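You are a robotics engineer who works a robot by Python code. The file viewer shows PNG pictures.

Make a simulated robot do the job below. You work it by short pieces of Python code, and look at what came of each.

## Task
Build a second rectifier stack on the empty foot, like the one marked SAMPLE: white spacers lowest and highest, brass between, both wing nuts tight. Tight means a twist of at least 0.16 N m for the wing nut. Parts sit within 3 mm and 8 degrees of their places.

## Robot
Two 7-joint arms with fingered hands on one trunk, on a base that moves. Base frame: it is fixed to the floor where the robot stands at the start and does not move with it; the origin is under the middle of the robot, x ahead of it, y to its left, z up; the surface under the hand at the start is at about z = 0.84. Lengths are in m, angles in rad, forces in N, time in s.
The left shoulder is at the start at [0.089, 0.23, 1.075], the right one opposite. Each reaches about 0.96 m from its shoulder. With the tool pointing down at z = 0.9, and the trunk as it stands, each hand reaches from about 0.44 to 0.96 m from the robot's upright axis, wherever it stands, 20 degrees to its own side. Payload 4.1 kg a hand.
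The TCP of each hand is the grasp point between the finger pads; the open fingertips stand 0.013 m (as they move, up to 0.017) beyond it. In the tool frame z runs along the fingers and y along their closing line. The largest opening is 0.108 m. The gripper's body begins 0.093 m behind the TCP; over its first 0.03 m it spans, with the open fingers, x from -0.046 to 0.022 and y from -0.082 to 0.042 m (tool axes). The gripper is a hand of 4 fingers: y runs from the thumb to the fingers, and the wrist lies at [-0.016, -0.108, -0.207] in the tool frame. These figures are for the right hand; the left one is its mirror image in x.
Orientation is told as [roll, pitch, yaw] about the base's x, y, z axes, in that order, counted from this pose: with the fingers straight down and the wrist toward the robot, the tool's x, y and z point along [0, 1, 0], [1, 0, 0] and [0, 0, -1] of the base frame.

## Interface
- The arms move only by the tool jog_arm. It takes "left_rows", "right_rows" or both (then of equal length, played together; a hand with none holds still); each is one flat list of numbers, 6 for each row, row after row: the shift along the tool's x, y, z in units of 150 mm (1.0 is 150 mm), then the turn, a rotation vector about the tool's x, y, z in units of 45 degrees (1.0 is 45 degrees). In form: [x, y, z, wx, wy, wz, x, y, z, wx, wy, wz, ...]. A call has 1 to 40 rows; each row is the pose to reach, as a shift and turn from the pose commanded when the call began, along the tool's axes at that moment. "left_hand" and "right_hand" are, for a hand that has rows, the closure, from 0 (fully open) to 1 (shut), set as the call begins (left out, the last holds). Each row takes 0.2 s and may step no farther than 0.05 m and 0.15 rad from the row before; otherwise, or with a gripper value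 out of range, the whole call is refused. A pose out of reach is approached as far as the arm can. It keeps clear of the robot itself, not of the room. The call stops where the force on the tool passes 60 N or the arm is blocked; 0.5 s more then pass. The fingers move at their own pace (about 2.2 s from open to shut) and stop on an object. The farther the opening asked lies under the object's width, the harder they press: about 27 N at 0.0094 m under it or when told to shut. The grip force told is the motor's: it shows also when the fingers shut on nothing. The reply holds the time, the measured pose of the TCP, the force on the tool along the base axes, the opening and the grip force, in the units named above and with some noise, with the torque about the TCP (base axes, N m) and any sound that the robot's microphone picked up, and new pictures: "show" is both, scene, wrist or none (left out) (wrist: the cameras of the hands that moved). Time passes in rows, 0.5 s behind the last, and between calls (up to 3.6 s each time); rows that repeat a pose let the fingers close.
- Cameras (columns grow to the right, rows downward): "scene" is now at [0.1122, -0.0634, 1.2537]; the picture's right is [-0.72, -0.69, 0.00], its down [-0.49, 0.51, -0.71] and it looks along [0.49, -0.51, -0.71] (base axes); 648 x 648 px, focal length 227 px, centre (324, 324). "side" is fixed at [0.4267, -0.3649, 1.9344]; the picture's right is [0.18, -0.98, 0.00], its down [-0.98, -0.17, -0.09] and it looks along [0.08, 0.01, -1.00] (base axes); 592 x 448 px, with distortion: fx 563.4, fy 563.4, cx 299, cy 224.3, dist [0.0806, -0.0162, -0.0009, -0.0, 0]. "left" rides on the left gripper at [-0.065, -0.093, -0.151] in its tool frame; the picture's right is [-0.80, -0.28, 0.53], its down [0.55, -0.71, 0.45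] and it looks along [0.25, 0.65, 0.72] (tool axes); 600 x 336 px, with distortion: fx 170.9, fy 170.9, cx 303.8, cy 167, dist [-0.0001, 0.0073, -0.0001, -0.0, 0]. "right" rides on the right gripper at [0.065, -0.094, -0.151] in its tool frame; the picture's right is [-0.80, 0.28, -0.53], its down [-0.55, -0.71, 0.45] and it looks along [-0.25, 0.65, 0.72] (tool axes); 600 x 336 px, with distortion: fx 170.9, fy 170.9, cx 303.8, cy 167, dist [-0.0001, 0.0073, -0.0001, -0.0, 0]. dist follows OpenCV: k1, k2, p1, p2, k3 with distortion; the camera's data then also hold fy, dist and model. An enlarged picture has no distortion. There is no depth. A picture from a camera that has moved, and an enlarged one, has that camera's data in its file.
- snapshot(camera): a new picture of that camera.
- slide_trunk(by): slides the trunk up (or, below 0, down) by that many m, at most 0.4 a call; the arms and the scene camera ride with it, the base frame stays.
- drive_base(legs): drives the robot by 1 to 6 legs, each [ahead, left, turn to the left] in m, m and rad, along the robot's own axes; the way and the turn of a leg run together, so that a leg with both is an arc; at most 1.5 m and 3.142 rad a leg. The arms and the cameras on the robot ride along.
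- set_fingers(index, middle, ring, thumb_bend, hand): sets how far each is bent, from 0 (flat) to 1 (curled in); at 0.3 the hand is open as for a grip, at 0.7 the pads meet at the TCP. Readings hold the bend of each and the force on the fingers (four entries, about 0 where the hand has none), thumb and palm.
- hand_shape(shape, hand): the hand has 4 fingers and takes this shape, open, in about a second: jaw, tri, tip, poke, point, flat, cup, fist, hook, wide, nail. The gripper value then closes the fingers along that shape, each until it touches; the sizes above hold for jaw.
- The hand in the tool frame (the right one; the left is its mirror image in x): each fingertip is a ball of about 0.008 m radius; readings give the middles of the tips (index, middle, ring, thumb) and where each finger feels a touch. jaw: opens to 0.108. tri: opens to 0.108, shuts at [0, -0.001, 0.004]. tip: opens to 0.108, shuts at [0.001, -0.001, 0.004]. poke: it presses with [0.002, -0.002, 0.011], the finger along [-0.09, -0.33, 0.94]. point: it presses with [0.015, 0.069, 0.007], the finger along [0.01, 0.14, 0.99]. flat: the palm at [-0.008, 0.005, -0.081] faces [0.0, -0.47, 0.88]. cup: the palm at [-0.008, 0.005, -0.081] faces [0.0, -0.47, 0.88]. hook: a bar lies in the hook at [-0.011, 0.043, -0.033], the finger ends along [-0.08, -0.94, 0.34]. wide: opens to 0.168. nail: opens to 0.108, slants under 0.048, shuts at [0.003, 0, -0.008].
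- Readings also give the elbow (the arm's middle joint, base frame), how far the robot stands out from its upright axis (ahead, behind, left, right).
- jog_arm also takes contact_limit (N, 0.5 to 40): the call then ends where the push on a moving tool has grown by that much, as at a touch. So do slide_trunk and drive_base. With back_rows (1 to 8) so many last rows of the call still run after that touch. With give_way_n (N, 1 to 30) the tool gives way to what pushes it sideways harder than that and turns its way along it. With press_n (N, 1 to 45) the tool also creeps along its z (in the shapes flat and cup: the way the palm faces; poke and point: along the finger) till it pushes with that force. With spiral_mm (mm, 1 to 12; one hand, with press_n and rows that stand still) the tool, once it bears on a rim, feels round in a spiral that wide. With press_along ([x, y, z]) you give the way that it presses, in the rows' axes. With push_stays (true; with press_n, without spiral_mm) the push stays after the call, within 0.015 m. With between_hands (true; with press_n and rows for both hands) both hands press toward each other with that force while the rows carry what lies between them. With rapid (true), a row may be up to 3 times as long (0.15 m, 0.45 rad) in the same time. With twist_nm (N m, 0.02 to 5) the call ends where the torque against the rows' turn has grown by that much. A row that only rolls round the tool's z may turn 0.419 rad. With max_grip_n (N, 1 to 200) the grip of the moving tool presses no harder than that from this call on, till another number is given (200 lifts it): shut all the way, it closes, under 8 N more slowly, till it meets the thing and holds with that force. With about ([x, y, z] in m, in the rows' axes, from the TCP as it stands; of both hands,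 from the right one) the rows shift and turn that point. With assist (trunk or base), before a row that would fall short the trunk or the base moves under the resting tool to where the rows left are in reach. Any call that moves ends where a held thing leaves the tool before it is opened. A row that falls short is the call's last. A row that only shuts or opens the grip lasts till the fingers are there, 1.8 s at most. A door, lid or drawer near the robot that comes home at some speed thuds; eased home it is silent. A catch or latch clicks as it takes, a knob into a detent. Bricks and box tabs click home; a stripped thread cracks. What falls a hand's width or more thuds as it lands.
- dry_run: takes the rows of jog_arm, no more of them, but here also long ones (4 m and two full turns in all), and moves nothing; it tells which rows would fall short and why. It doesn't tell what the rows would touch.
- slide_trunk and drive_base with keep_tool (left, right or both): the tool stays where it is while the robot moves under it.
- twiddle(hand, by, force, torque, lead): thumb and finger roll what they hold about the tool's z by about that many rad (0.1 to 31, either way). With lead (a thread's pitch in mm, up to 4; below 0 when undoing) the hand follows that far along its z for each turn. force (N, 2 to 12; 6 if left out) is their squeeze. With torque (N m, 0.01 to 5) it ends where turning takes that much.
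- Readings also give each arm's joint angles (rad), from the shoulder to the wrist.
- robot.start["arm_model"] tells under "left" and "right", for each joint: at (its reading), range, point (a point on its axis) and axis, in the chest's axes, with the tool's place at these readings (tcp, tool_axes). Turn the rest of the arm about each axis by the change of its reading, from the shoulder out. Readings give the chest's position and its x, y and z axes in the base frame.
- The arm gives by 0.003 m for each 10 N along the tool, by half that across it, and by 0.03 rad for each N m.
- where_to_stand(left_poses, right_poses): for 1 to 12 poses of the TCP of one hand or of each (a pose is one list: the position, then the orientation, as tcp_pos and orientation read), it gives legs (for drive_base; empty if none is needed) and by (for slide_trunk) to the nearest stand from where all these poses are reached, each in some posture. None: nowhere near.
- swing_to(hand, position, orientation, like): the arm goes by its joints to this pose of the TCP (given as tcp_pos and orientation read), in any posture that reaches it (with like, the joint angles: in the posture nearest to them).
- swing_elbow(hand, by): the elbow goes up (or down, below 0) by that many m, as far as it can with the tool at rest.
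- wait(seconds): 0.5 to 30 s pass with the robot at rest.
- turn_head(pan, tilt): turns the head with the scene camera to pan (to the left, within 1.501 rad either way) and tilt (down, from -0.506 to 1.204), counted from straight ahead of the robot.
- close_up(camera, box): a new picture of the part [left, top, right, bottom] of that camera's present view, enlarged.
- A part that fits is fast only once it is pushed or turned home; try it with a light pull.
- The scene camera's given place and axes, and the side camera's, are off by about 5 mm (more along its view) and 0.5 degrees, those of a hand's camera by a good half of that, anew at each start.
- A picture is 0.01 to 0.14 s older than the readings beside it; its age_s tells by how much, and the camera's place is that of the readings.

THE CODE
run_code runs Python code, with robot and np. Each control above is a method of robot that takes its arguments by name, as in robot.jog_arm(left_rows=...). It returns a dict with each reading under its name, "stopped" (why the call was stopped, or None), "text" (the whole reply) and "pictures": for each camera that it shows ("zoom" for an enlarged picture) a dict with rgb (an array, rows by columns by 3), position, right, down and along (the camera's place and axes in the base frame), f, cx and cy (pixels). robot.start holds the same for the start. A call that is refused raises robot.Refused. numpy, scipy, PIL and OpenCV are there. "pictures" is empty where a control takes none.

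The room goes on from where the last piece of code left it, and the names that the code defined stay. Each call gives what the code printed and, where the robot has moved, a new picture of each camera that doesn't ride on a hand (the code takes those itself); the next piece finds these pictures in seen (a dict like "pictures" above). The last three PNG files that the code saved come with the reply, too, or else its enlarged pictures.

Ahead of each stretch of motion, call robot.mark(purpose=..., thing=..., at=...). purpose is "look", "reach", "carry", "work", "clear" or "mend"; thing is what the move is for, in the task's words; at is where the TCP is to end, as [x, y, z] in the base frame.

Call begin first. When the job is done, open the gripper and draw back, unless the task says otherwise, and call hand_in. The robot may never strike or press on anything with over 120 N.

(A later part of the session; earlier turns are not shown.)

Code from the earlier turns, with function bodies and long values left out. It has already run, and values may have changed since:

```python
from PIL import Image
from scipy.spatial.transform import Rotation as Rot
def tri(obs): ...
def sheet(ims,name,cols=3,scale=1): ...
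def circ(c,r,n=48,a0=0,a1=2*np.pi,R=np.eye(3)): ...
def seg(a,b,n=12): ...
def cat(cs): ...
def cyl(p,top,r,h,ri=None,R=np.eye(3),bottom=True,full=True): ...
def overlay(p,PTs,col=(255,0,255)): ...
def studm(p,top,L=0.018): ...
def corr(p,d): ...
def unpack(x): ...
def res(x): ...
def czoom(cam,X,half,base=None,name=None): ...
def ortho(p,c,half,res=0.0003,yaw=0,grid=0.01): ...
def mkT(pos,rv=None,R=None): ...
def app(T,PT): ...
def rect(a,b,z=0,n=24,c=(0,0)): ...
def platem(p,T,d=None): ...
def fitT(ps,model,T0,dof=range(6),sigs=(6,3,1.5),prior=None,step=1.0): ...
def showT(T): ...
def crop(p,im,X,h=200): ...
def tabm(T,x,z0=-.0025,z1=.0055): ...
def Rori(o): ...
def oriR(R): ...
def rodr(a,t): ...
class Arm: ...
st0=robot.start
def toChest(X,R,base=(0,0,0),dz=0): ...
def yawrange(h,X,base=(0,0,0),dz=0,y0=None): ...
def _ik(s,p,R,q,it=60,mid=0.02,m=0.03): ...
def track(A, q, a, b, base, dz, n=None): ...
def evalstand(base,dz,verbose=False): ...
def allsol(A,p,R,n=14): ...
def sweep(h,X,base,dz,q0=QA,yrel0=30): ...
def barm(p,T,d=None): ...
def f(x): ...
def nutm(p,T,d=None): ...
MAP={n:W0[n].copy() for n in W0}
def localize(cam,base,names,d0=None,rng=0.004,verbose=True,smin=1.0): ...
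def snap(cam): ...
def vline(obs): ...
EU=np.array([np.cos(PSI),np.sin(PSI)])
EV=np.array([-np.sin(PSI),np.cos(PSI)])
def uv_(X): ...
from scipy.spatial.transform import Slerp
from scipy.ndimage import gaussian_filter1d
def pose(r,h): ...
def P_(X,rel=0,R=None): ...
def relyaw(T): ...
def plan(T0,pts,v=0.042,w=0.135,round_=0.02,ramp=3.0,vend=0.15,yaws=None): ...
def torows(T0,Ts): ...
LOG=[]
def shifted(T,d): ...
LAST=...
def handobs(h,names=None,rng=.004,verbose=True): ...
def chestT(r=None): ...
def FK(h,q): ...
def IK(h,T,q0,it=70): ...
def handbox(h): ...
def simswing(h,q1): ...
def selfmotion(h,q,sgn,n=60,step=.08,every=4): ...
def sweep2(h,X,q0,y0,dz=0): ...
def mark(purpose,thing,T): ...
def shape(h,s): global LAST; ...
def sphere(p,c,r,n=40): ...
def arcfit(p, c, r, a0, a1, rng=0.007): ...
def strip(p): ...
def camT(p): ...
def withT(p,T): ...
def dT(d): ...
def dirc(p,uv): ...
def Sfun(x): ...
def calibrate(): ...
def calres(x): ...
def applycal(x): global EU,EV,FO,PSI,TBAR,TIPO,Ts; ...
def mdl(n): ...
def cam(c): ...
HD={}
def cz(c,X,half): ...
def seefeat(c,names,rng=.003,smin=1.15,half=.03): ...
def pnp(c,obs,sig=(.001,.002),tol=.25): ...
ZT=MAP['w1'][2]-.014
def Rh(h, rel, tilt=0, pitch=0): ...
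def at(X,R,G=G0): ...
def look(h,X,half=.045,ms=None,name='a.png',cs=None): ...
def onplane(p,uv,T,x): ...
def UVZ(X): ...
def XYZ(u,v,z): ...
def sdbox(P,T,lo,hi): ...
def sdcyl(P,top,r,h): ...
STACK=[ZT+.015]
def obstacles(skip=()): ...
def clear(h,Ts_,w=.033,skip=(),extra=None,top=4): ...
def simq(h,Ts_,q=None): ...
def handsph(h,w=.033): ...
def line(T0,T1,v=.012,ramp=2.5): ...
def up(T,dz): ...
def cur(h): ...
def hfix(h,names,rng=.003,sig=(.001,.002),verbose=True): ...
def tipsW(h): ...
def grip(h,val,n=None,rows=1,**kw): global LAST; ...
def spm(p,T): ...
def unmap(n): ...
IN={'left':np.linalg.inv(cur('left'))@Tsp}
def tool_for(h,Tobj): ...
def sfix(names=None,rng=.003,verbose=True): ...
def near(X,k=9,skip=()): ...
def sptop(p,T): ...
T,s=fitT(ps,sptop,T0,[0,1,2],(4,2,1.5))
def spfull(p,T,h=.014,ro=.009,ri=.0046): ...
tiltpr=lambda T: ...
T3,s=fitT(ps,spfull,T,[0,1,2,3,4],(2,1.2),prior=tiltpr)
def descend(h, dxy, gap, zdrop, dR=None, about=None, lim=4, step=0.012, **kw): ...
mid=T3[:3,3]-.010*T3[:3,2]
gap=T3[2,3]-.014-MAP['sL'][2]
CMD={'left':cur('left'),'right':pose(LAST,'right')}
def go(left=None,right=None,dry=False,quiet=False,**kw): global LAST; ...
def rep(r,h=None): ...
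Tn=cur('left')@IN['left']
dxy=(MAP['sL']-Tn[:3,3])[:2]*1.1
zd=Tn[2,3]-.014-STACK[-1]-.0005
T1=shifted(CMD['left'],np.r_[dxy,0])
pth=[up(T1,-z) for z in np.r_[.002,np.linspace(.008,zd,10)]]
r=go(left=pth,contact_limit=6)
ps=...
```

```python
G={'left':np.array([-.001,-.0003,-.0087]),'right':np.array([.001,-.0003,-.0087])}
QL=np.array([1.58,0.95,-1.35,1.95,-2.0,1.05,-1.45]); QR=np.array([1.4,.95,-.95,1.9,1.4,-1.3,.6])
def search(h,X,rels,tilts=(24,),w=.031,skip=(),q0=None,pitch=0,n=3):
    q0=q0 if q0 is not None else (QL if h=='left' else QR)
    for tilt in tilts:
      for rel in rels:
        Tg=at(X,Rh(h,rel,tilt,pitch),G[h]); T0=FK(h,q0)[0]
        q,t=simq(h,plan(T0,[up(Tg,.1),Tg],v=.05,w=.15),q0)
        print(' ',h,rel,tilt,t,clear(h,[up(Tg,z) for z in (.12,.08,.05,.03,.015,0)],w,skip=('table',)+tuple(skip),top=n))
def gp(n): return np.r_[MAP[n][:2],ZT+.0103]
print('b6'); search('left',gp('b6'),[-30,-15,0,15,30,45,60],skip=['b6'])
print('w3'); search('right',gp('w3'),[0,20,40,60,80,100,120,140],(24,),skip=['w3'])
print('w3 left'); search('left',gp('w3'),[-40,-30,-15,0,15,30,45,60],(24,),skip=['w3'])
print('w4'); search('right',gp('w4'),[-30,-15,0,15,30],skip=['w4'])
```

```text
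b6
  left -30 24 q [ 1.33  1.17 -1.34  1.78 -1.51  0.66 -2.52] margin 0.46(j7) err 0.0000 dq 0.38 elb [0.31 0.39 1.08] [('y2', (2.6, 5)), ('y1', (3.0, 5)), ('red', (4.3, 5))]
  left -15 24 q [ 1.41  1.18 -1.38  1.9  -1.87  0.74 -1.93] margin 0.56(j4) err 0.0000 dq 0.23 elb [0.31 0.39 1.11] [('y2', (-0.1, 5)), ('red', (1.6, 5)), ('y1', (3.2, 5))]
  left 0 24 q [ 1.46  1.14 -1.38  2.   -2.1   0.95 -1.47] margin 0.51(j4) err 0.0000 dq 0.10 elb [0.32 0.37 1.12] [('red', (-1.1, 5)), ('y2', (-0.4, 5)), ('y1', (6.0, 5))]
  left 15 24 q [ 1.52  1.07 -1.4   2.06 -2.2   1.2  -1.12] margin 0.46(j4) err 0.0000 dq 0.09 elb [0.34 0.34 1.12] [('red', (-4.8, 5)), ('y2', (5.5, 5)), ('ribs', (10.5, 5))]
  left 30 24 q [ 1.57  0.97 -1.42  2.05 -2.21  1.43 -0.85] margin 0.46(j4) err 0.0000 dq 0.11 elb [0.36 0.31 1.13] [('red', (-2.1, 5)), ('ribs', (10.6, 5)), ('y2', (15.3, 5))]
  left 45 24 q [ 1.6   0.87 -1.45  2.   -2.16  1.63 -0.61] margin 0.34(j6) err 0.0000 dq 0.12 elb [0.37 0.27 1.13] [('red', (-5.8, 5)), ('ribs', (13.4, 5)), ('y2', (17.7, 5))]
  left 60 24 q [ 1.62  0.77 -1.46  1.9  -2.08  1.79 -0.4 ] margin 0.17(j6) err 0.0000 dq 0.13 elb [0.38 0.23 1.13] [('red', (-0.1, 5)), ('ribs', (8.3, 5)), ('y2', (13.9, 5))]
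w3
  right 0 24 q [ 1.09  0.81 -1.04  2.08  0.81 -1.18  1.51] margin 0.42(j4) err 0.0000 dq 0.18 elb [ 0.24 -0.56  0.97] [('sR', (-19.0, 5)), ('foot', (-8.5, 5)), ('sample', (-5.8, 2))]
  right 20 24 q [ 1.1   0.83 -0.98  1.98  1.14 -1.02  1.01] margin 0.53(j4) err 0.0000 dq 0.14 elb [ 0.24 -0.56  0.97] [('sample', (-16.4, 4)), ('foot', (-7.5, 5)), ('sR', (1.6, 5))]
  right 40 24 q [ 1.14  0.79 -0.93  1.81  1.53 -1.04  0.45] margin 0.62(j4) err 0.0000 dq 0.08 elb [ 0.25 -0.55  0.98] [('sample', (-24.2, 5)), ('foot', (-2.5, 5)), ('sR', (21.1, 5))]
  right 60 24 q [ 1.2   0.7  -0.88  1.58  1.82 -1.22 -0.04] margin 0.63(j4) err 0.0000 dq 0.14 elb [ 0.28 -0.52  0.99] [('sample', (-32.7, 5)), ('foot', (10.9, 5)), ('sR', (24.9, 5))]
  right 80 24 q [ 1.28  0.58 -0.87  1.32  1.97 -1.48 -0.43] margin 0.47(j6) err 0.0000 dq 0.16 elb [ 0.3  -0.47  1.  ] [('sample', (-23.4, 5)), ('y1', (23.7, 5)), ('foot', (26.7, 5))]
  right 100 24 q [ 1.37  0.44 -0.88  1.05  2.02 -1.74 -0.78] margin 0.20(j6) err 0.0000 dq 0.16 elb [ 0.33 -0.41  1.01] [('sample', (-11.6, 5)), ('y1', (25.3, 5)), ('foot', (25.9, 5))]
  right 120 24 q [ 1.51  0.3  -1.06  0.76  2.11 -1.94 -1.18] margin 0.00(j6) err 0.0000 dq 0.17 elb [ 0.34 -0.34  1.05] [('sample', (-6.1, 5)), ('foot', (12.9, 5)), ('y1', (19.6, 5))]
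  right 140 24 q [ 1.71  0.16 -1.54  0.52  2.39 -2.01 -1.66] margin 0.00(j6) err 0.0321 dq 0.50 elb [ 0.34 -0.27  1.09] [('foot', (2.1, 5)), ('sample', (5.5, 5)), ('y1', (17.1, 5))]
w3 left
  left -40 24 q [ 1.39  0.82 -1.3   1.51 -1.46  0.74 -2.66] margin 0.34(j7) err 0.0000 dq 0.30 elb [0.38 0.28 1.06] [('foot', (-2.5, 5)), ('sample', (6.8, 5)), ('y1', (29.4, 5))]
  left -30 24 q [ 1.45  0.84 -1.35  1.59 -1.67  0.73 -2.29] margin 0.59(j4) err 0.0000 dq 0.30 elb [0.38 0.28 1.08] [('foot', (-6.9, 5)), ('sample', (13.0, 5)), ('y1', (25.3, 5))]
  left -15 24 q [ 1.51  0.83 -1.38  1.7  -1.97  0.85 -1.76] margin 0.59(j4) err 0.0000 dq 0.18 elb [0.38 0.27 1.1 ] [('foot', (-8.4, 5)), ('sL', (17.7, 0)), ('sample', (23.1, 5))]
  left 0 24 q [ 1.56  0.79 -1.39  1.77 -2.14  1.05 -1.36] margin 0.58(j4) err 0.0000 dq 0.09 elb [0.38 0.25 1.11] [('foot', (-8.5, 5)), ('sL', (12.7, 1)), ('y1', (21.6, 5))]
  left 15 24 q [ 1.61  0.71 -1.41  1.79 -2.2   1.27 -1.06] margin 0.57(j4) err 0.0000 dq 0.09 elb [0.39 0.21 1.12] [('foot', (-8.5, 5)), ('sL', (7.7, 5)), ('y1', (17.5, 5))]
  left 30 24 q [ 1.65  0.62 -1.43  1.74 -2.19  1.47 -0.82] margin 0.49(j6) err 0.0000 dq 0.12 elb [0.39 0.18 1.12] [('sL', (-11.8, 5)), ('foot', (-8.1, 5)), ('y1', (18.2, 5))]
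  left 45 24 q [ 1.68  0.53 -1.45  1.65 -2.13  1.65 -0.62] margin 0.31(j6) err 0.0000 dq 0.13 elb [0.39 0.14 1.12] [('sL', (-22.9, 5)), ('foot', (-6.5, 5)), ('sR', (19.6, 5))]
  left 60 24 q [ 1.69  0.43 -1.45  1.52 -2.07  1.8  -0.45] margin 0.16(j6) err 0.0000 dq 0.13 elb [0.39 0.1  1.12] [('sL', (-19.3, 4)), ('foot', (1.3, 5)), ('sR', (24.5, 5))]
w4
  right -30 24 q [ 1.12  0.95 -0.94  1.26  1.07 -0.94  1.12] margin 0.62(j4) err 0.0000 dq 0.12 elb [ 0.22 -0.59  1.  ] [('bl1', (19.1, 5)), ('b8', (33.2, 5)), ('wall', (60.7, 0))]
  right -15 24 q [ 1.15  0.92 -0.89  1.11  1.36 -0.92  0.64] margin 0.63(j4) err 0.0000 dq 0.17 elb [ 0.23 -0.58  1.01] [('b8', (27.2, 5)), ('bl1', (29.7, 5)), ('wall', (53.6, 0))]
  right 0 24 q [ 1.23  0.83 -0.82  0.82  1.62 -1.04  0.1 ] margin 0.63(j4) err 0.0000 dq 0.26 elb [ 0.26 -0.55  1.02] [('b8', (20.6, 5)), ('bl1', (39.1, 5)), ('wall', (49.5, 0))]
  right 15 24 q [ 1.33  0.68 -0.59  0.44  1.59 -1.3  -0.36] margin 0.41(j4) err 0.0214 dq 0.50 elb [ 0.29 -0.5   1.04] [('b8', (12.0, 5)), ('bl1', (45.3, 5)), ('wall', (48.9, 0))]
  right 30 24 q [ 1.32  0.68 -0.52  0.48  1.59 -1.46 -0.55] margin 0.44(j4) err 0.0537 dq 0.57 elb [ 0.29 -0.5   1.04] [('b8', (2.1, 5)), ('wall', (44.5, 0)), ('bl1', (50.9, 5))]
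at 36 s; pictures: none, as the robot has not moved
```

```python
STACK.append(ZT+.015+5*.017)
print('w3 left, stack built'); search('left',gp('w3'),[-70,-60,-50],(0,8,16),skip=['w3','y1','b5','y2'],w=.028)
STACK.pop()
for n,sk in [('b4',[]),('b3',[]),('b1',[]),('b2',[])]:
    print(n); search('left',gp(n),[-45,-30,-15,0,15,30,45,60,75],skip=[n]+sk,w=.029)
```

```text
left -70 0 q [ 1.6   0.83 -1.52  1.56 -1.52  0.71 -3.  ] margin 0.00(j7) err 0.0561 dq 0.48 elb [0.38 0.26 1.13] [('sample', (10.2, 5)), ('foot', (16.3, 5)), ('stack', (19.3, 5))]
  left -60 0 q [ 1.47  0.76 -1.31  1.51 -1.62  0.89 -2.98] margin 0.00(j7) err 0.0000 dq 0.23 elb [0.39 0.24 1.08] [('sample', (5.6, 5)), ('foot', (8.9, 5)), ('stack', (13.0, 3))]
  left -50 0 q [ 1.58  0.77 -1.43  1.56 -1.71  0.85 -2.67] margin 0.28(j7) err 0.0000 dq 0.21 elb [0.39 0.24 1.11] [('sample', (1.8, 2)), ('foot', (2.5, 5)), ('stack', (6.6, 2))]
  left -70 8 q [ 1.46  0.82 -1.33  1.53 -1.5   0.83 -3.  ] margin 0.00(j7) err 0.0692 dq 0.53 elb [0.38 0.27 1.08] [('sample', (9.0, 2)), ('foot', (17.5, 5)), ('stack', (26.2, 3))]
  left -60 8 q [ 1.38  0.78 -1.2   1.47 -1.54  0.92 -3.  ] margin 0.00(j7) err 0.0323 dq 0.24 elb [0.38 0.26 1.05] [('sample', (3.3, 2)), ('foot', (9.9, 5)), ('stack', (18.5, 1))]
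  left -50 8 q [ 1.5   0.79 -1.37  1.52 -1.57  0.82 -2.78] margin 0.20(j7) err 0.0000 dq 0.23 elb [0.38 0.25 1.09] [('sample', (2.3, 2)), ('foot', (3.3, 5)), ('stack', (10.7, 1))]
  left -70 16 q [ 1.22  0.72 -0.97  1.48 -1.61  1.09 -3.  ] margin 0.00(j7) err 0.0772 dq 0.29 elb [0.38 0.26 0.99] [('sample', (5.6, 2)), ('foot', (18.6, 5)), ('stack', (27.6, 1))]
  left -60 16 q [ 1.12  0.63 -0.76  1.45 -1.74  1.21 -3.  ] margin 0.00(j7) err 0.0426 dq 0.52 elb [0.37 0.24 0.95] [('sample', (1.7, 2)), ('foot', (10.9, 5)), ('stack', (19.7, 1))]
  left -50 16 q [ 1.42  0.79 -1.31  1.47 -1.43  0.81 -2.89] margin 0.11(j7) err 0.0000 dq 0.25 elb [0.38 0.26 1.06] [('sample', (3.8, 5)), ('foot', (4.0, 5)), ('stack', (11.9, 1))]
b4
  left -45 24 q [ 0.97  0.84 -0.6   1.3  -1.65  1.2  -3.  ] margin 0.00(j7) err 0.0705 dq 0.81 elb [0.33 0.33 0.94] [('ribs', (0.7, 5)), ('n1', (1.5, 5)), ('y1', (6.6, 5))]
  left -30 24 q [ 1.27  1.01 -1.23  1.3  -1.25  0.79 -3.  ] margin 0.00(j7) err 0.0000 dq 0.39 elb [0.34 0.35 1.04] [('n1', (0.6, 5)), ('red', (4.1, 5)), ('ribs', (8.0, 5))]
  left -15 24 q [ 1.35  1.06 -1.33  1.44 -1.53  0.7  -2.47] margin 0.52(j7) err 0.0000 dq 0.26 elb [0.34 0.36 1.07] [('n1', (2.1, 5)), ('red', (2.8, 5)), ('ribs', (10.7, 5))]
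  left 0 24 q [ 1.43  1.06 -1.38  1.55 -1.86  0.78 -1.91] margin 0.58(j4) err 0.0000 dq 0.14 elb [0.34 0.35 1.1 ] [('red', (2.5, 5)), ('n1', (5.7, 5)), ('ribs', (11.3, 5))]
  left 15 24 q [ 1.48  1.03 -1.4   1.63 -2.07  0.97 -1.48] margin 0.58(j4) err 0.0000 dq 0.09 elb [0.35 0.33 1.11] [('n1', (0.7, 5)), ('red', (8.4, 5)), ('ribs', (11.4, 5))]
  left 30 24 q [ 1.53  0.96 -1.42  1.66 -2.17  1.19 -1.16] margin 0.57(j4) err 0.0000 dq 0.09 elb [0.36 0.31 1.12] [('n1', (2.6, 5)), ('ribs', (4.0, 5)), ('y1', (8.6, 5))]
  left 45 24 q [ 1.57  0.88 -1.45  1.62 -2.18  1.4  -0.92] margin 0.55(j6) err 0.0000 dq 0.08 elb [0.37 0.28 1.12] [('ribs', (-0.0, 5)), ('y1', (4.0, 5)), ('n1', (9.1, 5))]
  left 60 24 q [ 1.59  0.78 -1.46  1.54 -2.15  1.58 -0.72] margin 0.37(j6) err 0.0000 dq 0.09 elb [0.38 0.24 1.12] [('ribs', (-1.9, 5)), ('y1', (2.1, 5)), ('n1', (14.4, 5))]
  left 75 24 q [ 1.61  0.69 -1.47  1.41 -2.1   1.74 -0.55] margin 0.21(j6) err 0.0000 dq 0.11 elb [0.39 0.2  1.11] [('ribs', (-3.4, 5)), ('y1', (-1.9, 5)), ('red', (15.2, 5))]
b3
  left -45 24 q [ 0.85  0.98 -0.45  1.36 -1.68  1.26 -3.  ] margin 0.00(j7) err 0.1112 dq 0.80 elb [0.29 0.39 0.94] [('handle', (-54.6, 5)), ('door', (-22.0, 0)), ('ribs', (19.9, 5))]
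  left -30 24 q [ 0.82  0.93 -0.35  1.31 -1.75  1.26 -3.  ] margin 0.00(j7) err 0.0570 dq 0.89 elb [0.29 0.38 0.93] [('handle', (-23.5, 3)), ('door', (-18.7, 0)), ('red', (22.6, 5))]
  left -15 24 q [ 1.2   1.23 -1.26  1.34 -1.22  0.71 -2.93] margin 0.07(j7) err 0.0000 dq 0.25 elb [0.29 0.42 1.06] [('door', (-7.3, 0)), ('handle', (8.8, 3)), ('red', (12.9, 5))]
  left 0 24 q [ 1.3   1.27 -1.36  1.47 -1.55  0.66 -2.36] margin 0.57(j4) err 0.0000 dq 0.17 elb [0.29 0.42 1.09] [('door', (2.1, 0)), ('red', (8.0, 5)), ('handle', (29.4, 1))]
  left 15 24 q [ 1.38  1.27 -1.4   1.57 -1.89  0.78 -1.8 ] margin 0.57(j4) err 0.0000 dq 0.09 elb [0.29 0.41 1.11] [('door', (4.1, 0)), ('red', (8.3, 5)), ('ribs', (31.1, 5))]
  left 30 24 q [ 1.44  1.22 -1.42  1.64 -2.09  0.99 -1.4 ] margin 0.57(j4) err 0.0000 dq 0.08 elb [0.3  0.4  1.12] [('door', (-2.0, 0)), ('red', (10.7, 5)), ('ribs', (19.7, 5))]
  left 45 24 q [ 1.48  1.15 -1.44  1.66 -2.16  1.22 -1.1 ] margin 0.56(j4) err 0.0000 dq 0.09 elb [0.32 0.37 1.12] [('door', (5.9, 0)), ('ribs', (9.9, 5)), ('red', (15.8, 5))]
  left 60 24 q [ 1.52  1.06 -1.46  1.61 -2.17  1.43 -0.87] margin 0.51(j6) err 0.0000 dq 0.09 elb [0.34 0.34 1.12] [('ribs', (3.2, 5)), ('door', (17.5, 0)), ('red', (23.5, 5))]
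  left 75 24 q [ 1.54  0.97 -1.47  1.52 -2.13  1.61 -0.68] margin 0.33(j6) err 0.0000 dq 0.10 elb [0.36 0.31 1.12] [('ribs', (0.1, 5)), ('red', (22.1, 5)), ('door', (28.1, 0))]
b1
  left -45 24 q [ 1.13  0.83 -0.75  1.06 -1.68  1.07 -3.  ] margin 0.00(j7) err 0.1356 dq 0.76 elb [0.35 0.31 0.99] [('door', (-100.2, 0)), ('wall', (-26.2, 0)), ('ribs', (-3.8, 5))]
  left -30 24 q [ 1.2   0.86 -0.93  0.93 -1.5   0.95 -3.  ] margin 0.00(j7) err 0.0784 dq 0.38 elb [0.36 0.31 1.01] [('door', (-65.1, 0)), ('wall', (-16.5, 0)), ('handle', (-2.7, 5))]
  left -15 24 q [ 1.22  0.81 -0.94  0.79 -1.47  0.93 -3.  ] margin 0.00(j7) err 0.0280 dq 0.27 elb [0.37 0.29 1.01] [('door', (-30.9, 0)), ('wall', (-11.4, 0)), ('ribs', (0.7, 5))]
  left 0 24 q [ 1.35  0.89 -1.28  0.93 -1.47  0.75 -2.6 ] margin 0.41(j7) err 0.0000 dq 0.19 elb [0.37 0.3  1.05] [('wall', (-10.7, 0)), ('door', (-3.2, 0)), ('ribs', (8.9, 5))]
  left 15 24 q [ 1.43  0.9  -1.36  1.05 -1.77  0.79 -2.05] margin 0.58(j4) err 0.0000 dq 0.17 elb [0.37 0.3  1.08] [('wall', (-6.7, 0)), ('ribs', (4.7, 5)), ('n1', (24.4, 5))]
  left 30 24 q [ 1.48  0.87 -1.41  1.11 -1.99  0.94 -1.62] margin 0.58(j4) err 0.0000 dq 0.16 elb [0.37 0.28 1.09] [('ribs', (-1.7, 5)), ('wall', (0.3, 0)), ('b2', (26.5, 5))]
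  left 45 24 q [ 1.53  0.81 -1.43  1.1  -2.1   1.13 -1.31] margin 0.58(j4) err 0.0000 dq 0.17 elb [0.38 0.26 1.1 ] [('ribs', (-4.2, 5)), ('wall', (10.0, 0)), ('b2', (18.3, 5))]
  left 60 24 q [ 1.56  0.72 -1.45  1.02 -2.14  1.32 -1.1 ] margin 0.58(j4) err 0.0000 dq 0.19 elb [0.39 0.22 1.1 ] [('ribs', (-5.3, 5)), ('b2', (8.0, 5)), ('wall', (21.6, 0))]
  left 75 24 q [ 1.58  0.61 -1.46  0.87 -2.14  1.48 -0.94] margin 0.45(j6) err 0.0000 dq 0.20 elb [0.4  0.18 1.1 ] [('ribs', (-5.4, 5)), ('b2', (-3.2, 5)), ('n2', (25.8, 5))]
b2
  left -45 24 q [ 1.15  0.74 -0.73  1.03 -1.73  1.08 -3.  ] margin 0.00(j7) err 0.1215 dq 0.71 elb [0.37 0.28 0.98] [('door', (-49.7, 0)), ('wall', (-21.5, 0)), ('ribs', (-3.4, 5))]
  left -30 24 q [ 1.23  0.78 -0.93  0.89 -1.53  0.95 -3.  ] margin 0.00(j7) err 0.0641 dq 0.33 elb [0.37 0.28 1.01] [('door', (-40.0, 0)), ('wall', (-11.9, 0)), ('ribs', (-1.6, 5))]
  left -15 24 q [ 1.3   0.74 -1.06  0.76 -1.4   0.88 -3.  ] margin 0.00(j7) err 0.0000 dq 0.25 elb [0.38 0.26 1.02] [('wall', (-6.8, 0)), ('door', (-3.4, 0)), ('ribs', (2.7, 5))]
  left 0 24 q [ 1.39  0.82 -1.3   0.94 -1.55  0.75 -2.47] margin 0.52(j7) err 0.0000 dq 0.20 elb [0.38 0.27 1.06] [('wall', (-6.1, 0)), ('n2', (4.2, 5)), ('b1', (5.3, 5))]
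  left 15 24 q [ 1.46  0.82 -1.37  1.04 -1.84  0.82 -1.95] margin 0.58(j4) err 0.0000 dq 0.17 elb [0.38 0.27 1.08] [('n2', (-6.6, 5)), ('wall', (-2.1, 0)), ('b1', (4.7, 5))]
  left 30 24 q [ 1.51  0.78 -1.41  1.09 -2.03  0.99 -1.55] margin 0.58(j4) err 0.0000 dq 0.17 elb [0.38 0.25 1.09] [('n2', (-2.4, 5)), ('b1', (4.5, 5)), ('wall', (5.0, 0))]
  left 45 24 q [ 1.55  0.71 -1.43  1.06 -2.12  1.17 -1.26] margin 0.58(j4) err 0.0000 dq 0.19 elb [0.39 0.22 1.1 ] [('ribs', (3.0, 5)), ('n2', (5.5, 5)), ('b1', (5.8, 5))]
  left 60 24 q [ 1.58  0.62 -1.45  0.96 -2.14  1.35 -1.06] margin 0.57(j6) err 0.0000 dq 0.20 elb [0.4  0.18 1.1 ] [('ribs', (-2.7, 5)), ('b1', (3.5, 5)), ('n2', (14.4, 5))]
  left 75 24 q [ 1.6   0.49 -1.45  0.78 -2.14  1.5  -0.93] margin 0.43(j6) err 0.0000 dq 0.22 elb [0.4  0.13 1.09] [('ribs', (-4.6, 5)), ('b1', (-3.1, 5)), ('n2', (15.4, 5))]
at 36 s; pictures: none, as the robot has not moved
```

```python
def leave(h,pts,hold=2,back=.045,**kw):
    # fingers open during the first rows, then draw back along the hand and go on
    T0=CMD[h]; Ta=shifted(T0,-T0[:3,2]*back)
    return [T0.copy()]*hold+plan(T0,[Ta]+pts,**kw)
def check(h,pth,w=.033,skip=(),extra=None,first=0):
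    print(h,len(pth),simq(h,pth)[1]); dense=[]
    for A_,B_ in zip(pth[:-1],pth[1:]): dense+=[A_,mkT((A_[:3,3]+B_[:3,3])/2,R=A_[:3,:3])]
    print('   ',clear(h,dense[2*first:]+[pth[-1]],w,skip,extra,5))
Tb=at(gp('b3')+np.r_[-.04*EU,.10],Rh('left',50,24))
T0=CMD['left']; Tm=shifted(T0,np.r_[.02*EU+.09*EV,.095])
pth=leave('left',[Tm,Tb],round_=.03,w=.11); check('left',pth,first=3)
mark('clear','white spacer',Tb)
r=go(left=pth,left_hand=.70)
shape('left','tip')
obs=seefeat('side',['sL','sR'],.002); print([(o[0],o[3]*1e3) for o in obs])
sfix()
def ringm(p,X): return cat([circ(X,.009,40),cyl(p,X,.009,.014,full=False)])
X=np.r_[MAP['sL'][:2],STACK[0]+.014]; p=cz('scene',X,.03)
T,s=fitT([p,cz('side',X,.03)],lambda p,T:ringm(p,T[:3,3]),mkT(X,[0,0,0]),[0,1,2],(3,1.5)); print((T[:3,3]-X)*1e3,s)
sheet([overlay(p,[ringm(p,T[:3,3])]),cz('scene',cur('left')[:3,3]+[0,0,.04],.1)],'a.png',2)
```

```text
left 18 q [ 1.66  1.23 -1.42  1.76 -2.02  1.42 -1.07] margin 0.51(j4) err 0.0000 dq 0.11 elb [0.3  0.38 1.18]
    [('sL', (14.5, 0)), ('foot', (31.6, 0)), ('table', (46.6, 0)), ('w3', (47.1, 0)), ('door', (48.4, 28))]
t 41.4 left [0.6072, -0.1408, 0.95] [-24.1   0.   26.6] F [-0.4, 1.2, -0.5] M [0.0, -0.01, 0.02] w 0.033 g 0.0 q [ 1.66  1.23 -1.43  1.76 -2.03  1.41 -1.06]
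   read-cmd mm [ 1.2  1.6 -2. ] mrad [-2. -1.  2.]
left tip [0.31, 0.93, 0.95, 0.27] [[-0.0013, 0.0602, 0.0029], [0.0093, -0.0035, -0.0504], [0.0275, -0.0087, -0.0603], [0.0067, -0.0605, 0.0015]] 0.1003
[('sL', array([ 0.1146, -0.0336,  0.    ])), ('sR', array([ 0.0382, -0.0093,  0.    ]))]
scene [-0.5  0.4  0.2  0.2  0.  -0.4] 19
Traceback (most recent call last):
  File "code60", line 20, in <lambda>
    T,s=fitT([p,cz('side',X,.03)],lambda p,T:ringm(p,T[:3,3]),mkT(X,[0,0,0]),[0,1,2],(3,1.5)); print((T[:3,3]-X)*1e3,s)
                                             ~~~~~^^^^^^^^^^^
  File "code60", line 18, in ringm
    def ringm(p,X): return cat([circ(X,.009,40),cyl(p,X,.009,.014,full=False)])
                                                ~~~^^^^^^^^^^^^^^^^^^^^^^^^^^
  File "code8", line 26, in cyl
    return cat(cs)
  File "code8", line 16, in cat
    def cat(cs): return np.vstack([c[0] for c in cs]),np.vstack([c[1] for c in cs])
                        ~~~~~~~~~^^^^^^^^^^^^^^^^^^^^
ValueError: need at least one array to concatenate
at 42 s; pictures: scene, side, 503_zoom.png, 504_zoom.png, 505_zoom.png
```

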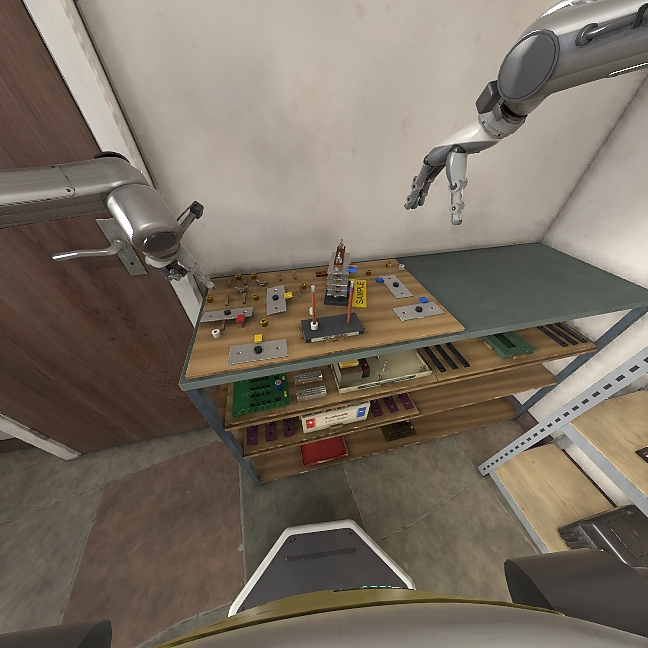

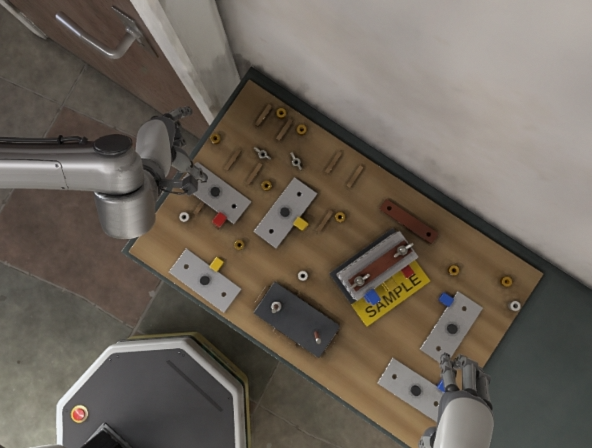

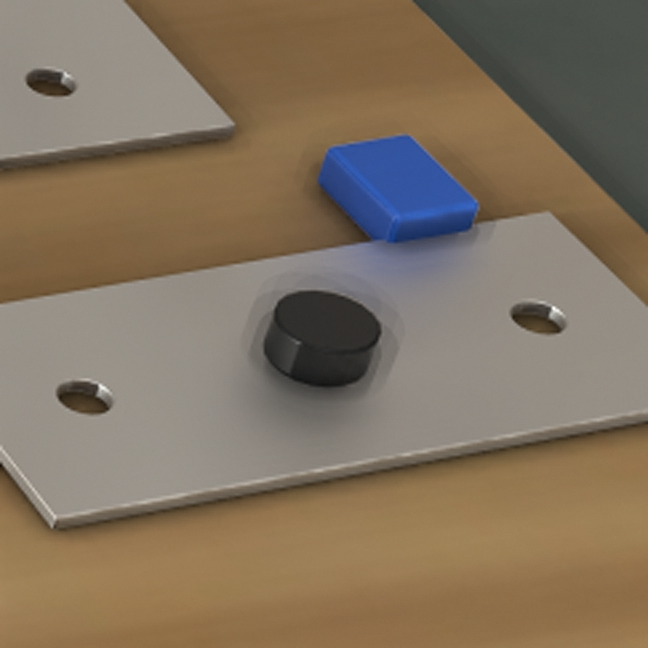

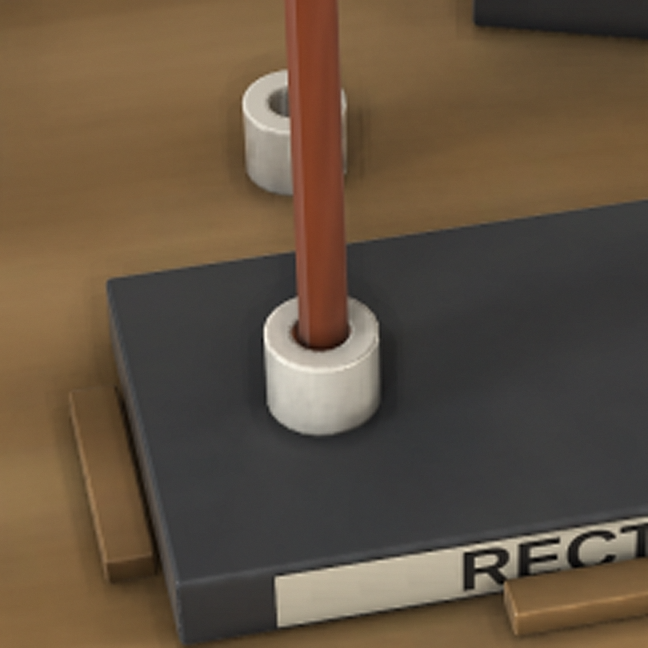

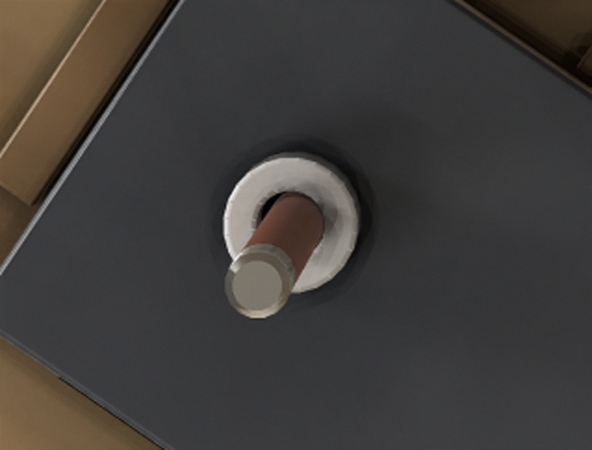

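```python
def ringm(p,X): return cyl(p,X,.009,.014)
def levelz(s,z0):
    X=np.r_[MAP[s][:2],z0]; ps=[cz('scene',X,.03),cz('side',X,.03)]
    T,sc=fitT(ps,lambda p,T:ringm(p,T[:3,3]),mkT(X,[0,0,0]),[0,1,2],(4,2,1.5)); print(s,'spacer top off mm',np.round((T[:3,3]-X)*1e3,1),round(sc,2)); return overlay(ps[0],[ringm(ps[0],T[:3,3])])
im=levelz('sL',STACK[0]+.014); Image.fromarray(im).resize((324,324)).save('a.png')
for u,v,z,rel,tilt in [(.56,-.42,1.06,0,0),(.55,-.38,1.08,0,0),(.55,-.42,1.06,-10,24)]:
    T=mkT(XYZ(u,v,z),R=Rh('right',rel,tilt)); q,e=IK('right',T,np.array([1.2,1.1,-.8,1.9,1.3,-1.3,.8]),it=20); print(u,v,z,rel,q,e); simswing('right',q)
```

```text
sL spacer top off mm [-0.2  0.7 -0.8] 1.97
0.56 -0.42 1.06 0 [ 1.4372  1.1542 -0.8991  1.7999  1.3167 -1.4639  0.8288] 1.4366631558612127e-10
0.0 tcp [ 0.487 -0.426  1.113] hand u< 0.573 v -0.49 -0.36 z> 1.101 elb [ 0.05 -0.54  1.33] wr [ 0.38 -0.46  1.32]
0.12 tcp [ 0.447 -0.54   1.166] hand u< 0.526 v -0.59 -0.45 z> 1.147 elb [-0.02 -0.58  1.32] wr [ 0.32 -0.55  1.36]
0.25 tcp [ 0.405 -0.628  1.176] hand u< 0.487 v -0.69 -0.53 z> 1.151 elb [-0.07 -0.62  1.28] wr [ 0.26 -0.63  1.36]
0.38 tcp [ 0.382 -0.681  1.149] hand u< 0.465 v -0.76 -0.58 z> 1.12 elb [-0.09 -0.66  1.22] wr [ 0.24 -0.69  1.33]
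0.5 tcp [ 0.391 -0.695  1.104] hand u< 0.474 v -0.79 -0.61 z> 1.074 elb [-0.07 -0.68  1.17] wr [ 0.25 -0.71  1.29]
0.62 tcp [ 0.427 -0.668  1.063] hand u< 0.51 v -0.76 -0.6 z> 1.034 elb [-0.03 -0.69  1.12] wr [ 0.29 -0.7   1.25]
0.75 tcp [ 0.478 -0.606  1.039] hand u< 0.56 v -0.7 -0.54 z> 1.014 elb [ 0.04 -0.69  1.09] wr [ 0.35 -0.65  1.24]
0.88 tcp [ 0.526 -0.519  1.039] hand u< 0.606 v -0.59 -0.45 z> 1.018 elb [ 0.12 -0.66  1.1 ] wr [ 0.41 -0.56  1.24]
1.0 tcp [ 0.56 -0.42  1.06] hand u< 0.638 v -0.47 -0.34 z> 1.048 elb [ 0.19 -0.61  1.13] wr [ 0.45 -0.44  1.27]
0.55 -0.38 1.08 0 [ 1.5084  1.1187 -0.9201  1.8387  1.3328 -1.5135  0.9158] 2.4496816681978605e-10
0.0 tcp [ 0.487 -0.426  1.113] hand u< 0.573 v -0.49 -0.36 z> 1.101 elb [ 0.05 -0.54  1.33] wr [ 0.38 -0.46  1.32]
0.12 tcp [ 0.444 -0.539  1.167] hand u< 0.524 v -0.59 -0.45 z> 1.148 elb [-0.03 -0.58  1.32] wr [ 0.31 -0.55  1.36]
0.25 tcp [ 0.401 -0.624  1.176] hand u< 0.484 v -0.69 -0.53 z> 1.15 elb [-0.07 -0.62  1.28] wr [ 0.26 -0.63  1.36]
0.38 tcp [ 0.381 -0.673  1.148] hand u< 0.463 v -0.76 -0.58 z> 1.118 elb [-0.09 -0.66  1.22] wr [ 0.23 -0.68  1.33]
0.5 tcp [ 0.392 -0.68   1.105] hand u< 0.475 v -0.77 -0.6 z> 1.074 elb [-0.07 -0.68  1.16] wr [ 0.25 -0.7   1.29]
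0.62 tcp [ 0.43  -0.646  1.067] hand u< 0.513 v -0.74 -0.58 z> 1.038 elb [-0.02 -0.69  1.12] wr [ 0.3  -0.69  1.26]
0.75 tcp [ 0.48  -0.576  1.049] hand u< 0.562 v -0.67 -0.52 z> 1.022 elb [ 0.06 -0.68  1.1 ] wr [ 0.36 -0.62  1.25]
0.88 tcp [ 0.524 -0.483  1.054] hand u< 0.605 v -0.56 -0.42 z> 1.032 elb [ 0.13 -0.65  1.11] wr [ 0.41 -0.52  1.26]
1.0 tcp [ 0.55 -0.38  1.08] hand u< 0.628 v -0.43 -0.3 z> 1.068 elb [ 0.2  -0.6   1.14] wr [ 0.44 -0.4   1.29]
0.55 -0.42 1.06 -10 [ 1.2341  1.2359 -0.6924  1.8531  1.4194 -1.2898  1.0939] 2.826087061288149e-06
0.0 tcp [ 0.487 -0.426  1.113] hand u< 0.573 v -0.49 -0.36 z> 1.101 elb [ 0.05 -0.54  1.33] wr [ 0.38 -0.46  1.32]
0.12 tcp [ 0.453 -0.524  1.163] hand u< 0.532 v -0.58 -0.44 z> 1.143 elb [-0.02 -0.58  1.32] wr [ 0.32 -0.54  1.36]
0.25 tcp [ 0.417 -0.602  1.177] hand u< 0.499 v -0.67 -0.51 z> 1.149 elb [-0.06 -0.62  1.28] wr [ 0.27 -0.61  1.36]
0.38 tcp [ 0.396 -0.652  1.161] hand u< 0.478 v -0.74 -0.57 z> 1.126 elb [-0.09 -0.65  1.23] wr [ 0.24 -0.67  1.34]
0.5 tcp [ 0.4   -0.669  1.126] hand u< 0.482 v -0.77 -0.6 z> 1.088 elb [-0.08 -0.68  1.18] wr [ 0.24 -0.7   1.3 ]
0.62 tcp [ 0.427 -0.652  1.089] hand u< 0.51 v -0.76 -0.6 z> 1.051 elb [-0.05 -0.69  1.13] wr [ 0.27 -0.7   1.26]
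0.75 tcp [ 0.471 -0.6    1.063] hand u< 0.553 v -0.71 -0.55 z> 1.026 elb [ 0.01 -0.69  1.09] wr [ 0.32 -0.66  1.24]
0.88 tcp [ 0.516 -0.519  1.053] hand u< 0.598 v -0.63 -0.47 z> 1.019 elb [ 0.08 -0.68  1.08] wr [ 0.38 -0.6   1.23]
1.0 tcp [ 0.55 -0.42  1.06] hand u< 0.632 v -0.52 -0.38 z> 1.028 elb [ 0.15 -0.64  1.09] wr [ 0.42 -0.5   1.24]
at 42 s; pictures: a.png
```

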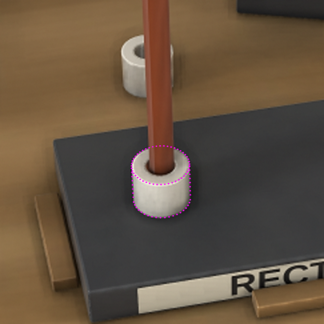

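```python
STACK[0]=ZT+.0142
T=mkT(XYZ(.56,-.46,1.065),R=Rh('right',-10,24)); q,e=IK('right',T,np.array([1.25,1.15,-.75,1.8,1.4,-1.25,1.0]),it=20); print(q,e)
mark('reach','white spacer',T)
try:
    r=robot.swing_to(hand='right',position=[float(x) for x in T[:3,3]],orientation=[float(x) for x in oriR(T[:3,:3])],like=[float(x) for x in q]); LAST=r; CMD['right']=T.copy(); HD.clear(); rep(r,'right'); print(r['right_elbow'],T[:3,3])
except robot.Refused as ex: print('refused',ex)
```

```text
[ 1.2554  1.2714 -0.7214  1.7505  1.4856 -1.2568  0.9755] 1.4436995705491424e-06
t 46.7 right [0.3304, -0.6455, 1.0644] [ 23.8   0.1 -33.3] F [-0.3, 0.6, 0.1] M [-0.02, 0.02, -0.04] w 0.1076 g 0.1 q [ 1.24  1.24 -0.68  1.74  1.46 -1.29  0.97]
[-0.1261, -0.6521, 1.0942] [ 0.3295 -0.6454  1.065 ]
at 47 s; pictures: scene, side
```

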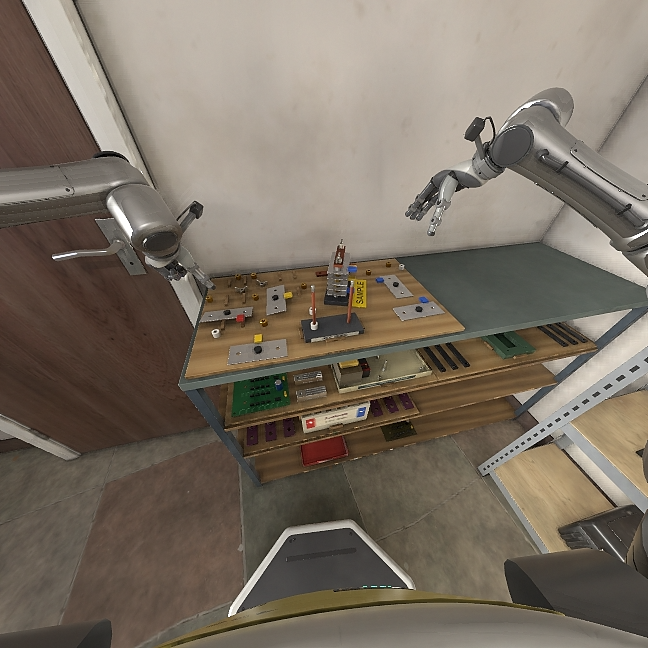

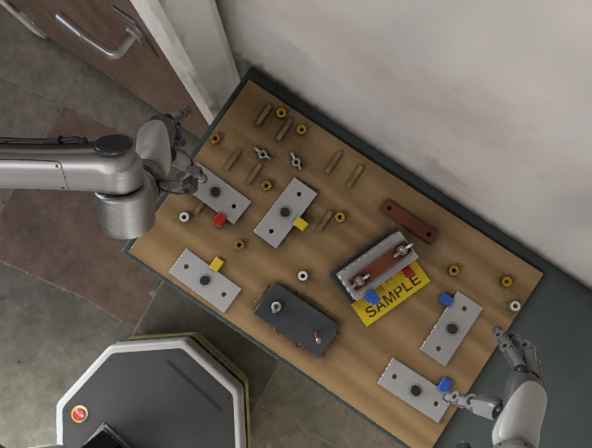

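```python
def plan(T0,pts,v=0.042,w=0.12,round_=0.02,ramp=3.0,vend=0.15,slow=None,slow0=None):
    Ts=[T0]+list(pts); P=np.array([T[:3,3] for T in Ts]); Rs=Rot.from_matrix([T[:3,:3] for T in Ts])
    dl=np.linalg.norm(np.diff(P,axis=0),axis=1); da=(Rs[1:]*Rs[:-1].inv()).magnitude()
    L=np.maximum(np.maximum(dl,da*v/w),1e-6); s=np.r_[0,np.cumsum(L)]; n=max(20,int(s[-1]/.001)); g=np.linspace(0,s[-1],n)
    X=np.stack([np.interp(g,s,P[:,i]) for i in range(3)],1); Q=Slerp(s,Rs)(g).as_quat()
    for i in range(1,n):
        if Q[i]@Q[i-1]<0: Q[i]*=-1
    Y=np.c_[X,Q]
    if round_>0 and len(pts)>1:
        sg=round_/2/(s[-1]/n); k=min(n-1,int(4*sg)+1)
        Z=np.vstack([2*Y[0]-Y[k:0:-1],Y,2*Y[-1]-Y[-2:-k-2:-1]]); Y=gaussian_filter1d(Z,sg,axis=0,mode='nearest')[k:k+n]
        Y[0]=np.r_[X[0],Q[0]];Y[-1]=np.r_[X[-1],Q[-1]]
    Rr=Rot.from_quat(Y[:,3:]); d=np.maximum(np.linalg.norm(np.diff(Y[:,:3],axis=0),axis=1)/v,(Rr[1:]*Rr[:-1].inv()).magnitude()/w)
    gm=(g[1:]+g[:-1])/2; fac=np.ones(n-1)
    if slow: fac=np.minimum(fac,np.interp(s[-1]-gm,[slow[0],slow[0]+.05],[slow[1]/v,1]))
    if slow0: fac=np.minimum(fac,np.interp(gm,[slow0[0],slow0[0]+.04],[slow0[1]/v,1]))
    u=np.r_[0,np.cumsum(d/fac+1e-9)]; N=1; r0=1.5 if slow0 else ramp; r1=2 if slow else ramp
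    while True:
        sp=np.minimum(1,np.minimum((np.arange(N)+.7)/r0,(np.arange(N)[::-1]+vend*ramp)/r1))
        if sp.sum()>=u[-1]: break
        N+=1
    uu=np.cumsum(sp)/sp.sum()*u[-1]
    Yi=np.stack([np.interp(uu,u,Y[:,i]) for i in range(7)],1)
    return [mkT(y[:3],R=Rot.from_quat(y[3:]).as_matrix()) for y in Yi]
GT={'left':np.array([-.001,-.0005,.003]),'right':np.array([.001,-.0005,.003])}
Tg=at(gp('w4'),Rh('right',-15,24),GT['right']); Th=up(Tg,.03)
pth=plan(CMD['right'],[up(Th,.04),Th],slow=(.02,.01)); check('right',pth,w=.06)
mark('reach','white spacer',Th)
shape('right','tip'); r=go(right=pth,right_hand=.70); print(r['right_fingertips'])
hfix('right',near(MAP['w4'],9),.004); print((cur('right')-CMD['right'])[:3,3]*1e3)
ps=look('right',cur('right')[:3,3]+[0,0,.02],.08,ms=lambda p:[sphere(p,t,.0075) for t in tipsW('right')[[0,3]]]+[mdl('w4')(p,MAP['w4'])])
```

```text
right 11 q [ 1.18  0.92 -0.81  1.1   1.34 -1.02  0.62] margin 0.73(j6) err 0.0000 dq 0.16 elb [ 0.23 -0.58  1.02]
    [('w4', (38.4, 20)), ('table', (42.1, 20)), ('wall', (44.8, 20)), ('b8', (48.4, 20)), ('bl1', (55.1, 20))]
right tip [0.31, 0.9, 0.93, 0.31] [[0.001, 0.0614, 0.0032], [-0.0103, -0.0041, -0.0462], [-0.0285, -0.008, -0.0572], [-0.0066, -0.0607, 0.0018]] 0.1
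t 50.4 right [0.4285, -0.7724, 0.8935] [ 24.1   0.1 -38.3] F [0.3, -0.4, -0.3] M [-0.03, 0.0, 0.02] w 0.0319 g 0.0 q [ 1.18  0.91 -0.79  1.09  1.33 -1.02  0.61]
   read-cmd mm [-0.4 -0.   1. ] mrad [ 2. -1.  4.]
[[0.0004, 0.0248, 0.0052], [-0.0105, -0.004, -0.0514], [-0.0267, -0.0082, -0.0594], [-0.002, -0.0252, 0.0031]]
right true-read mm [ 0.3 -0.3 -0.4] rot mrad [0.  4.3 0.3] ['w4', 'b8', 'hbl1a', 'b7']
[-0.1068 -0.328   0.554 ]
at 50 s; pictures: scene, side, a.png
```

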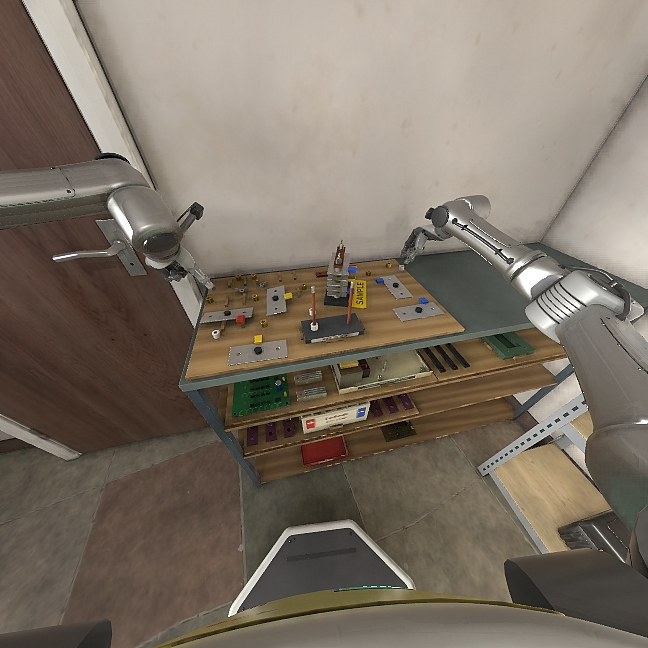

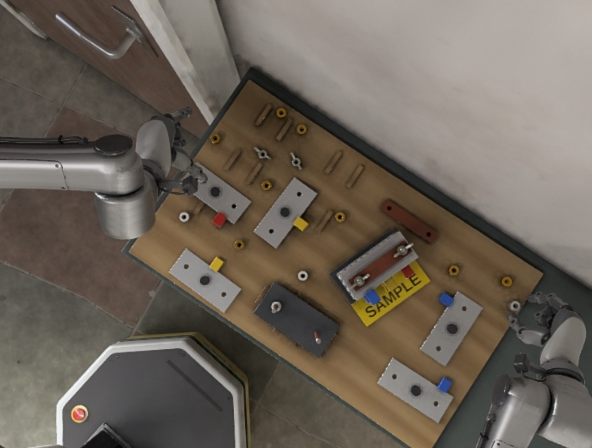

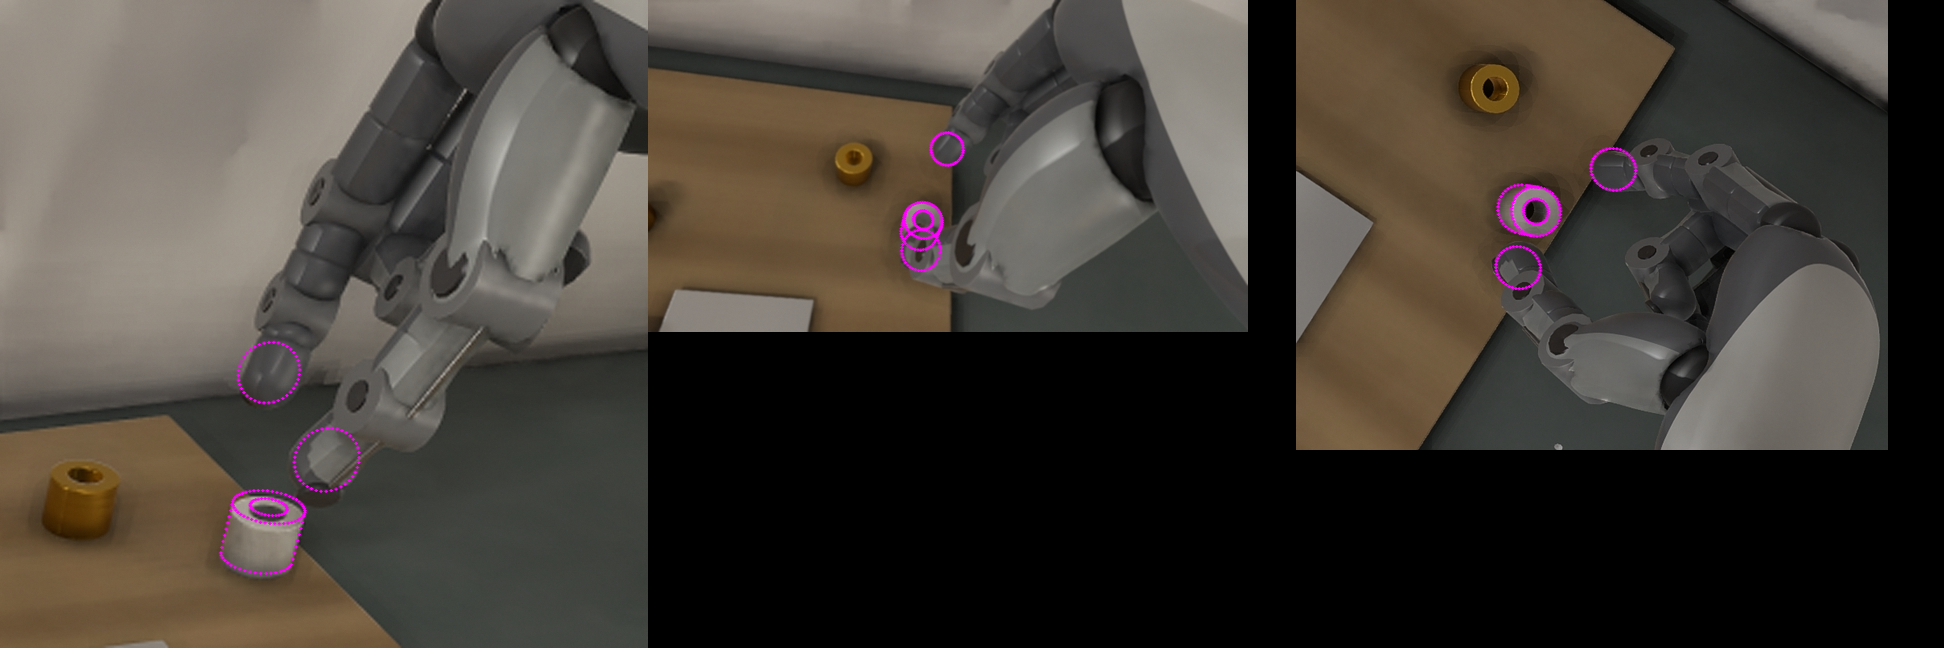

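```python
Tc=cur('right')
for n,ua,ub in [('tIP',(357,397),(1522-1296,292)),('tMCP',(450,275),(1560-1296,341)),('iDIP',(268,302),(1650-1296,152)),('iPIP',(317,192),(1708-1296,158)),('mDIP',(393,288),(1646-1296,253))]:
    X,e=tri([(ps[0],ua),(ps[2],ub)]); print(n,(np.linalg.inv(Tc)@np.r_[X,1])[:3],np.round(e[0]*1e3,1))
GT={'left':np.array([-.0002,-.0005,.004]),'right':np.array([.0002,-.0005,.004])}
def gp(n): return np.r_[MAP[n][:2],ZT+.0098]
def final(h,Tg,k=1.0):
    # aim so that the true pose, not the commanded one, lands on Tg
    e=(cur(h)-CMD[h])[:3,3]; return shifted(Tg,-k*e)
Tg=at(gp('w4'),Rh('right',-15,24),GT['right']); Tf=final('right',Tg,.7)
mark('reach','white spacer',Tg); r=go(right=line(CMD['right'],Tf,v=.009))
r=grip('right',1,8)
hfix('right',near(MAP['w4'],9,['w4']),.003); print((cur('right')-CMD['right'])[:3,3]*1e3)
ps=look('right',gp('w4'),.04,ms=lambda p:[sphere(p,t,.0075) for t in tipsW('right')[[0,3]]]+[mdl('w4')(p,MAP['w4'])])
```

```text
tIP [ 0.0062 -0.0346 -0.0163] 0.4
tMCP [ 0.0107 -0.0435 -0.0518] 0.0
iDIP [ 0.007   0.035  -0.0077] 0.5
iPIP [ 0.0111  0.0412 -0.0347] 0.0
mDIP [-0.0041  0.0051 -0.0315] 0.2
t 51.8 right [0.4291, -0.772, 0.8644] [ 24.1   0.1 -38.5] F [0.6, -0.3, 0.8] M [0.05, 0.05, 0.01] w 0.0321 g 0.1 q [ 1.16  0.91 -0.82  1.09  1.33 -0.97  0.61]
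   read-cmd mm [-0.1 -0.1  1.5] mrad [1. 0. 1.]
t 53.5 right [0.4287, -0.7717, 0.8649] [ 24.1   0.2 -38.4] F [-0.9, 1.4, 2.7] M [0.04, 0.07, -0.03] w 0.0069 g 8.3 q [ 1.16  0.91 -0.82  1.09  1.34 -0.97  0.61]
  tips [0.0005, 0.0111, 0.0052] [0.0, -0.0171, 0.0038] [8.1, 0.0, 0.0, 0.0, 10.8, 0.0]
right true-read mm [ 0.1  0.5 -0.3] rot mrad [-0.3  1.2 -0.3] ['b8', 'hbl1a', 'b7']
[-0.334   0.6634  1.7597]
at 53 s; pictures: scene, side, a.png
```

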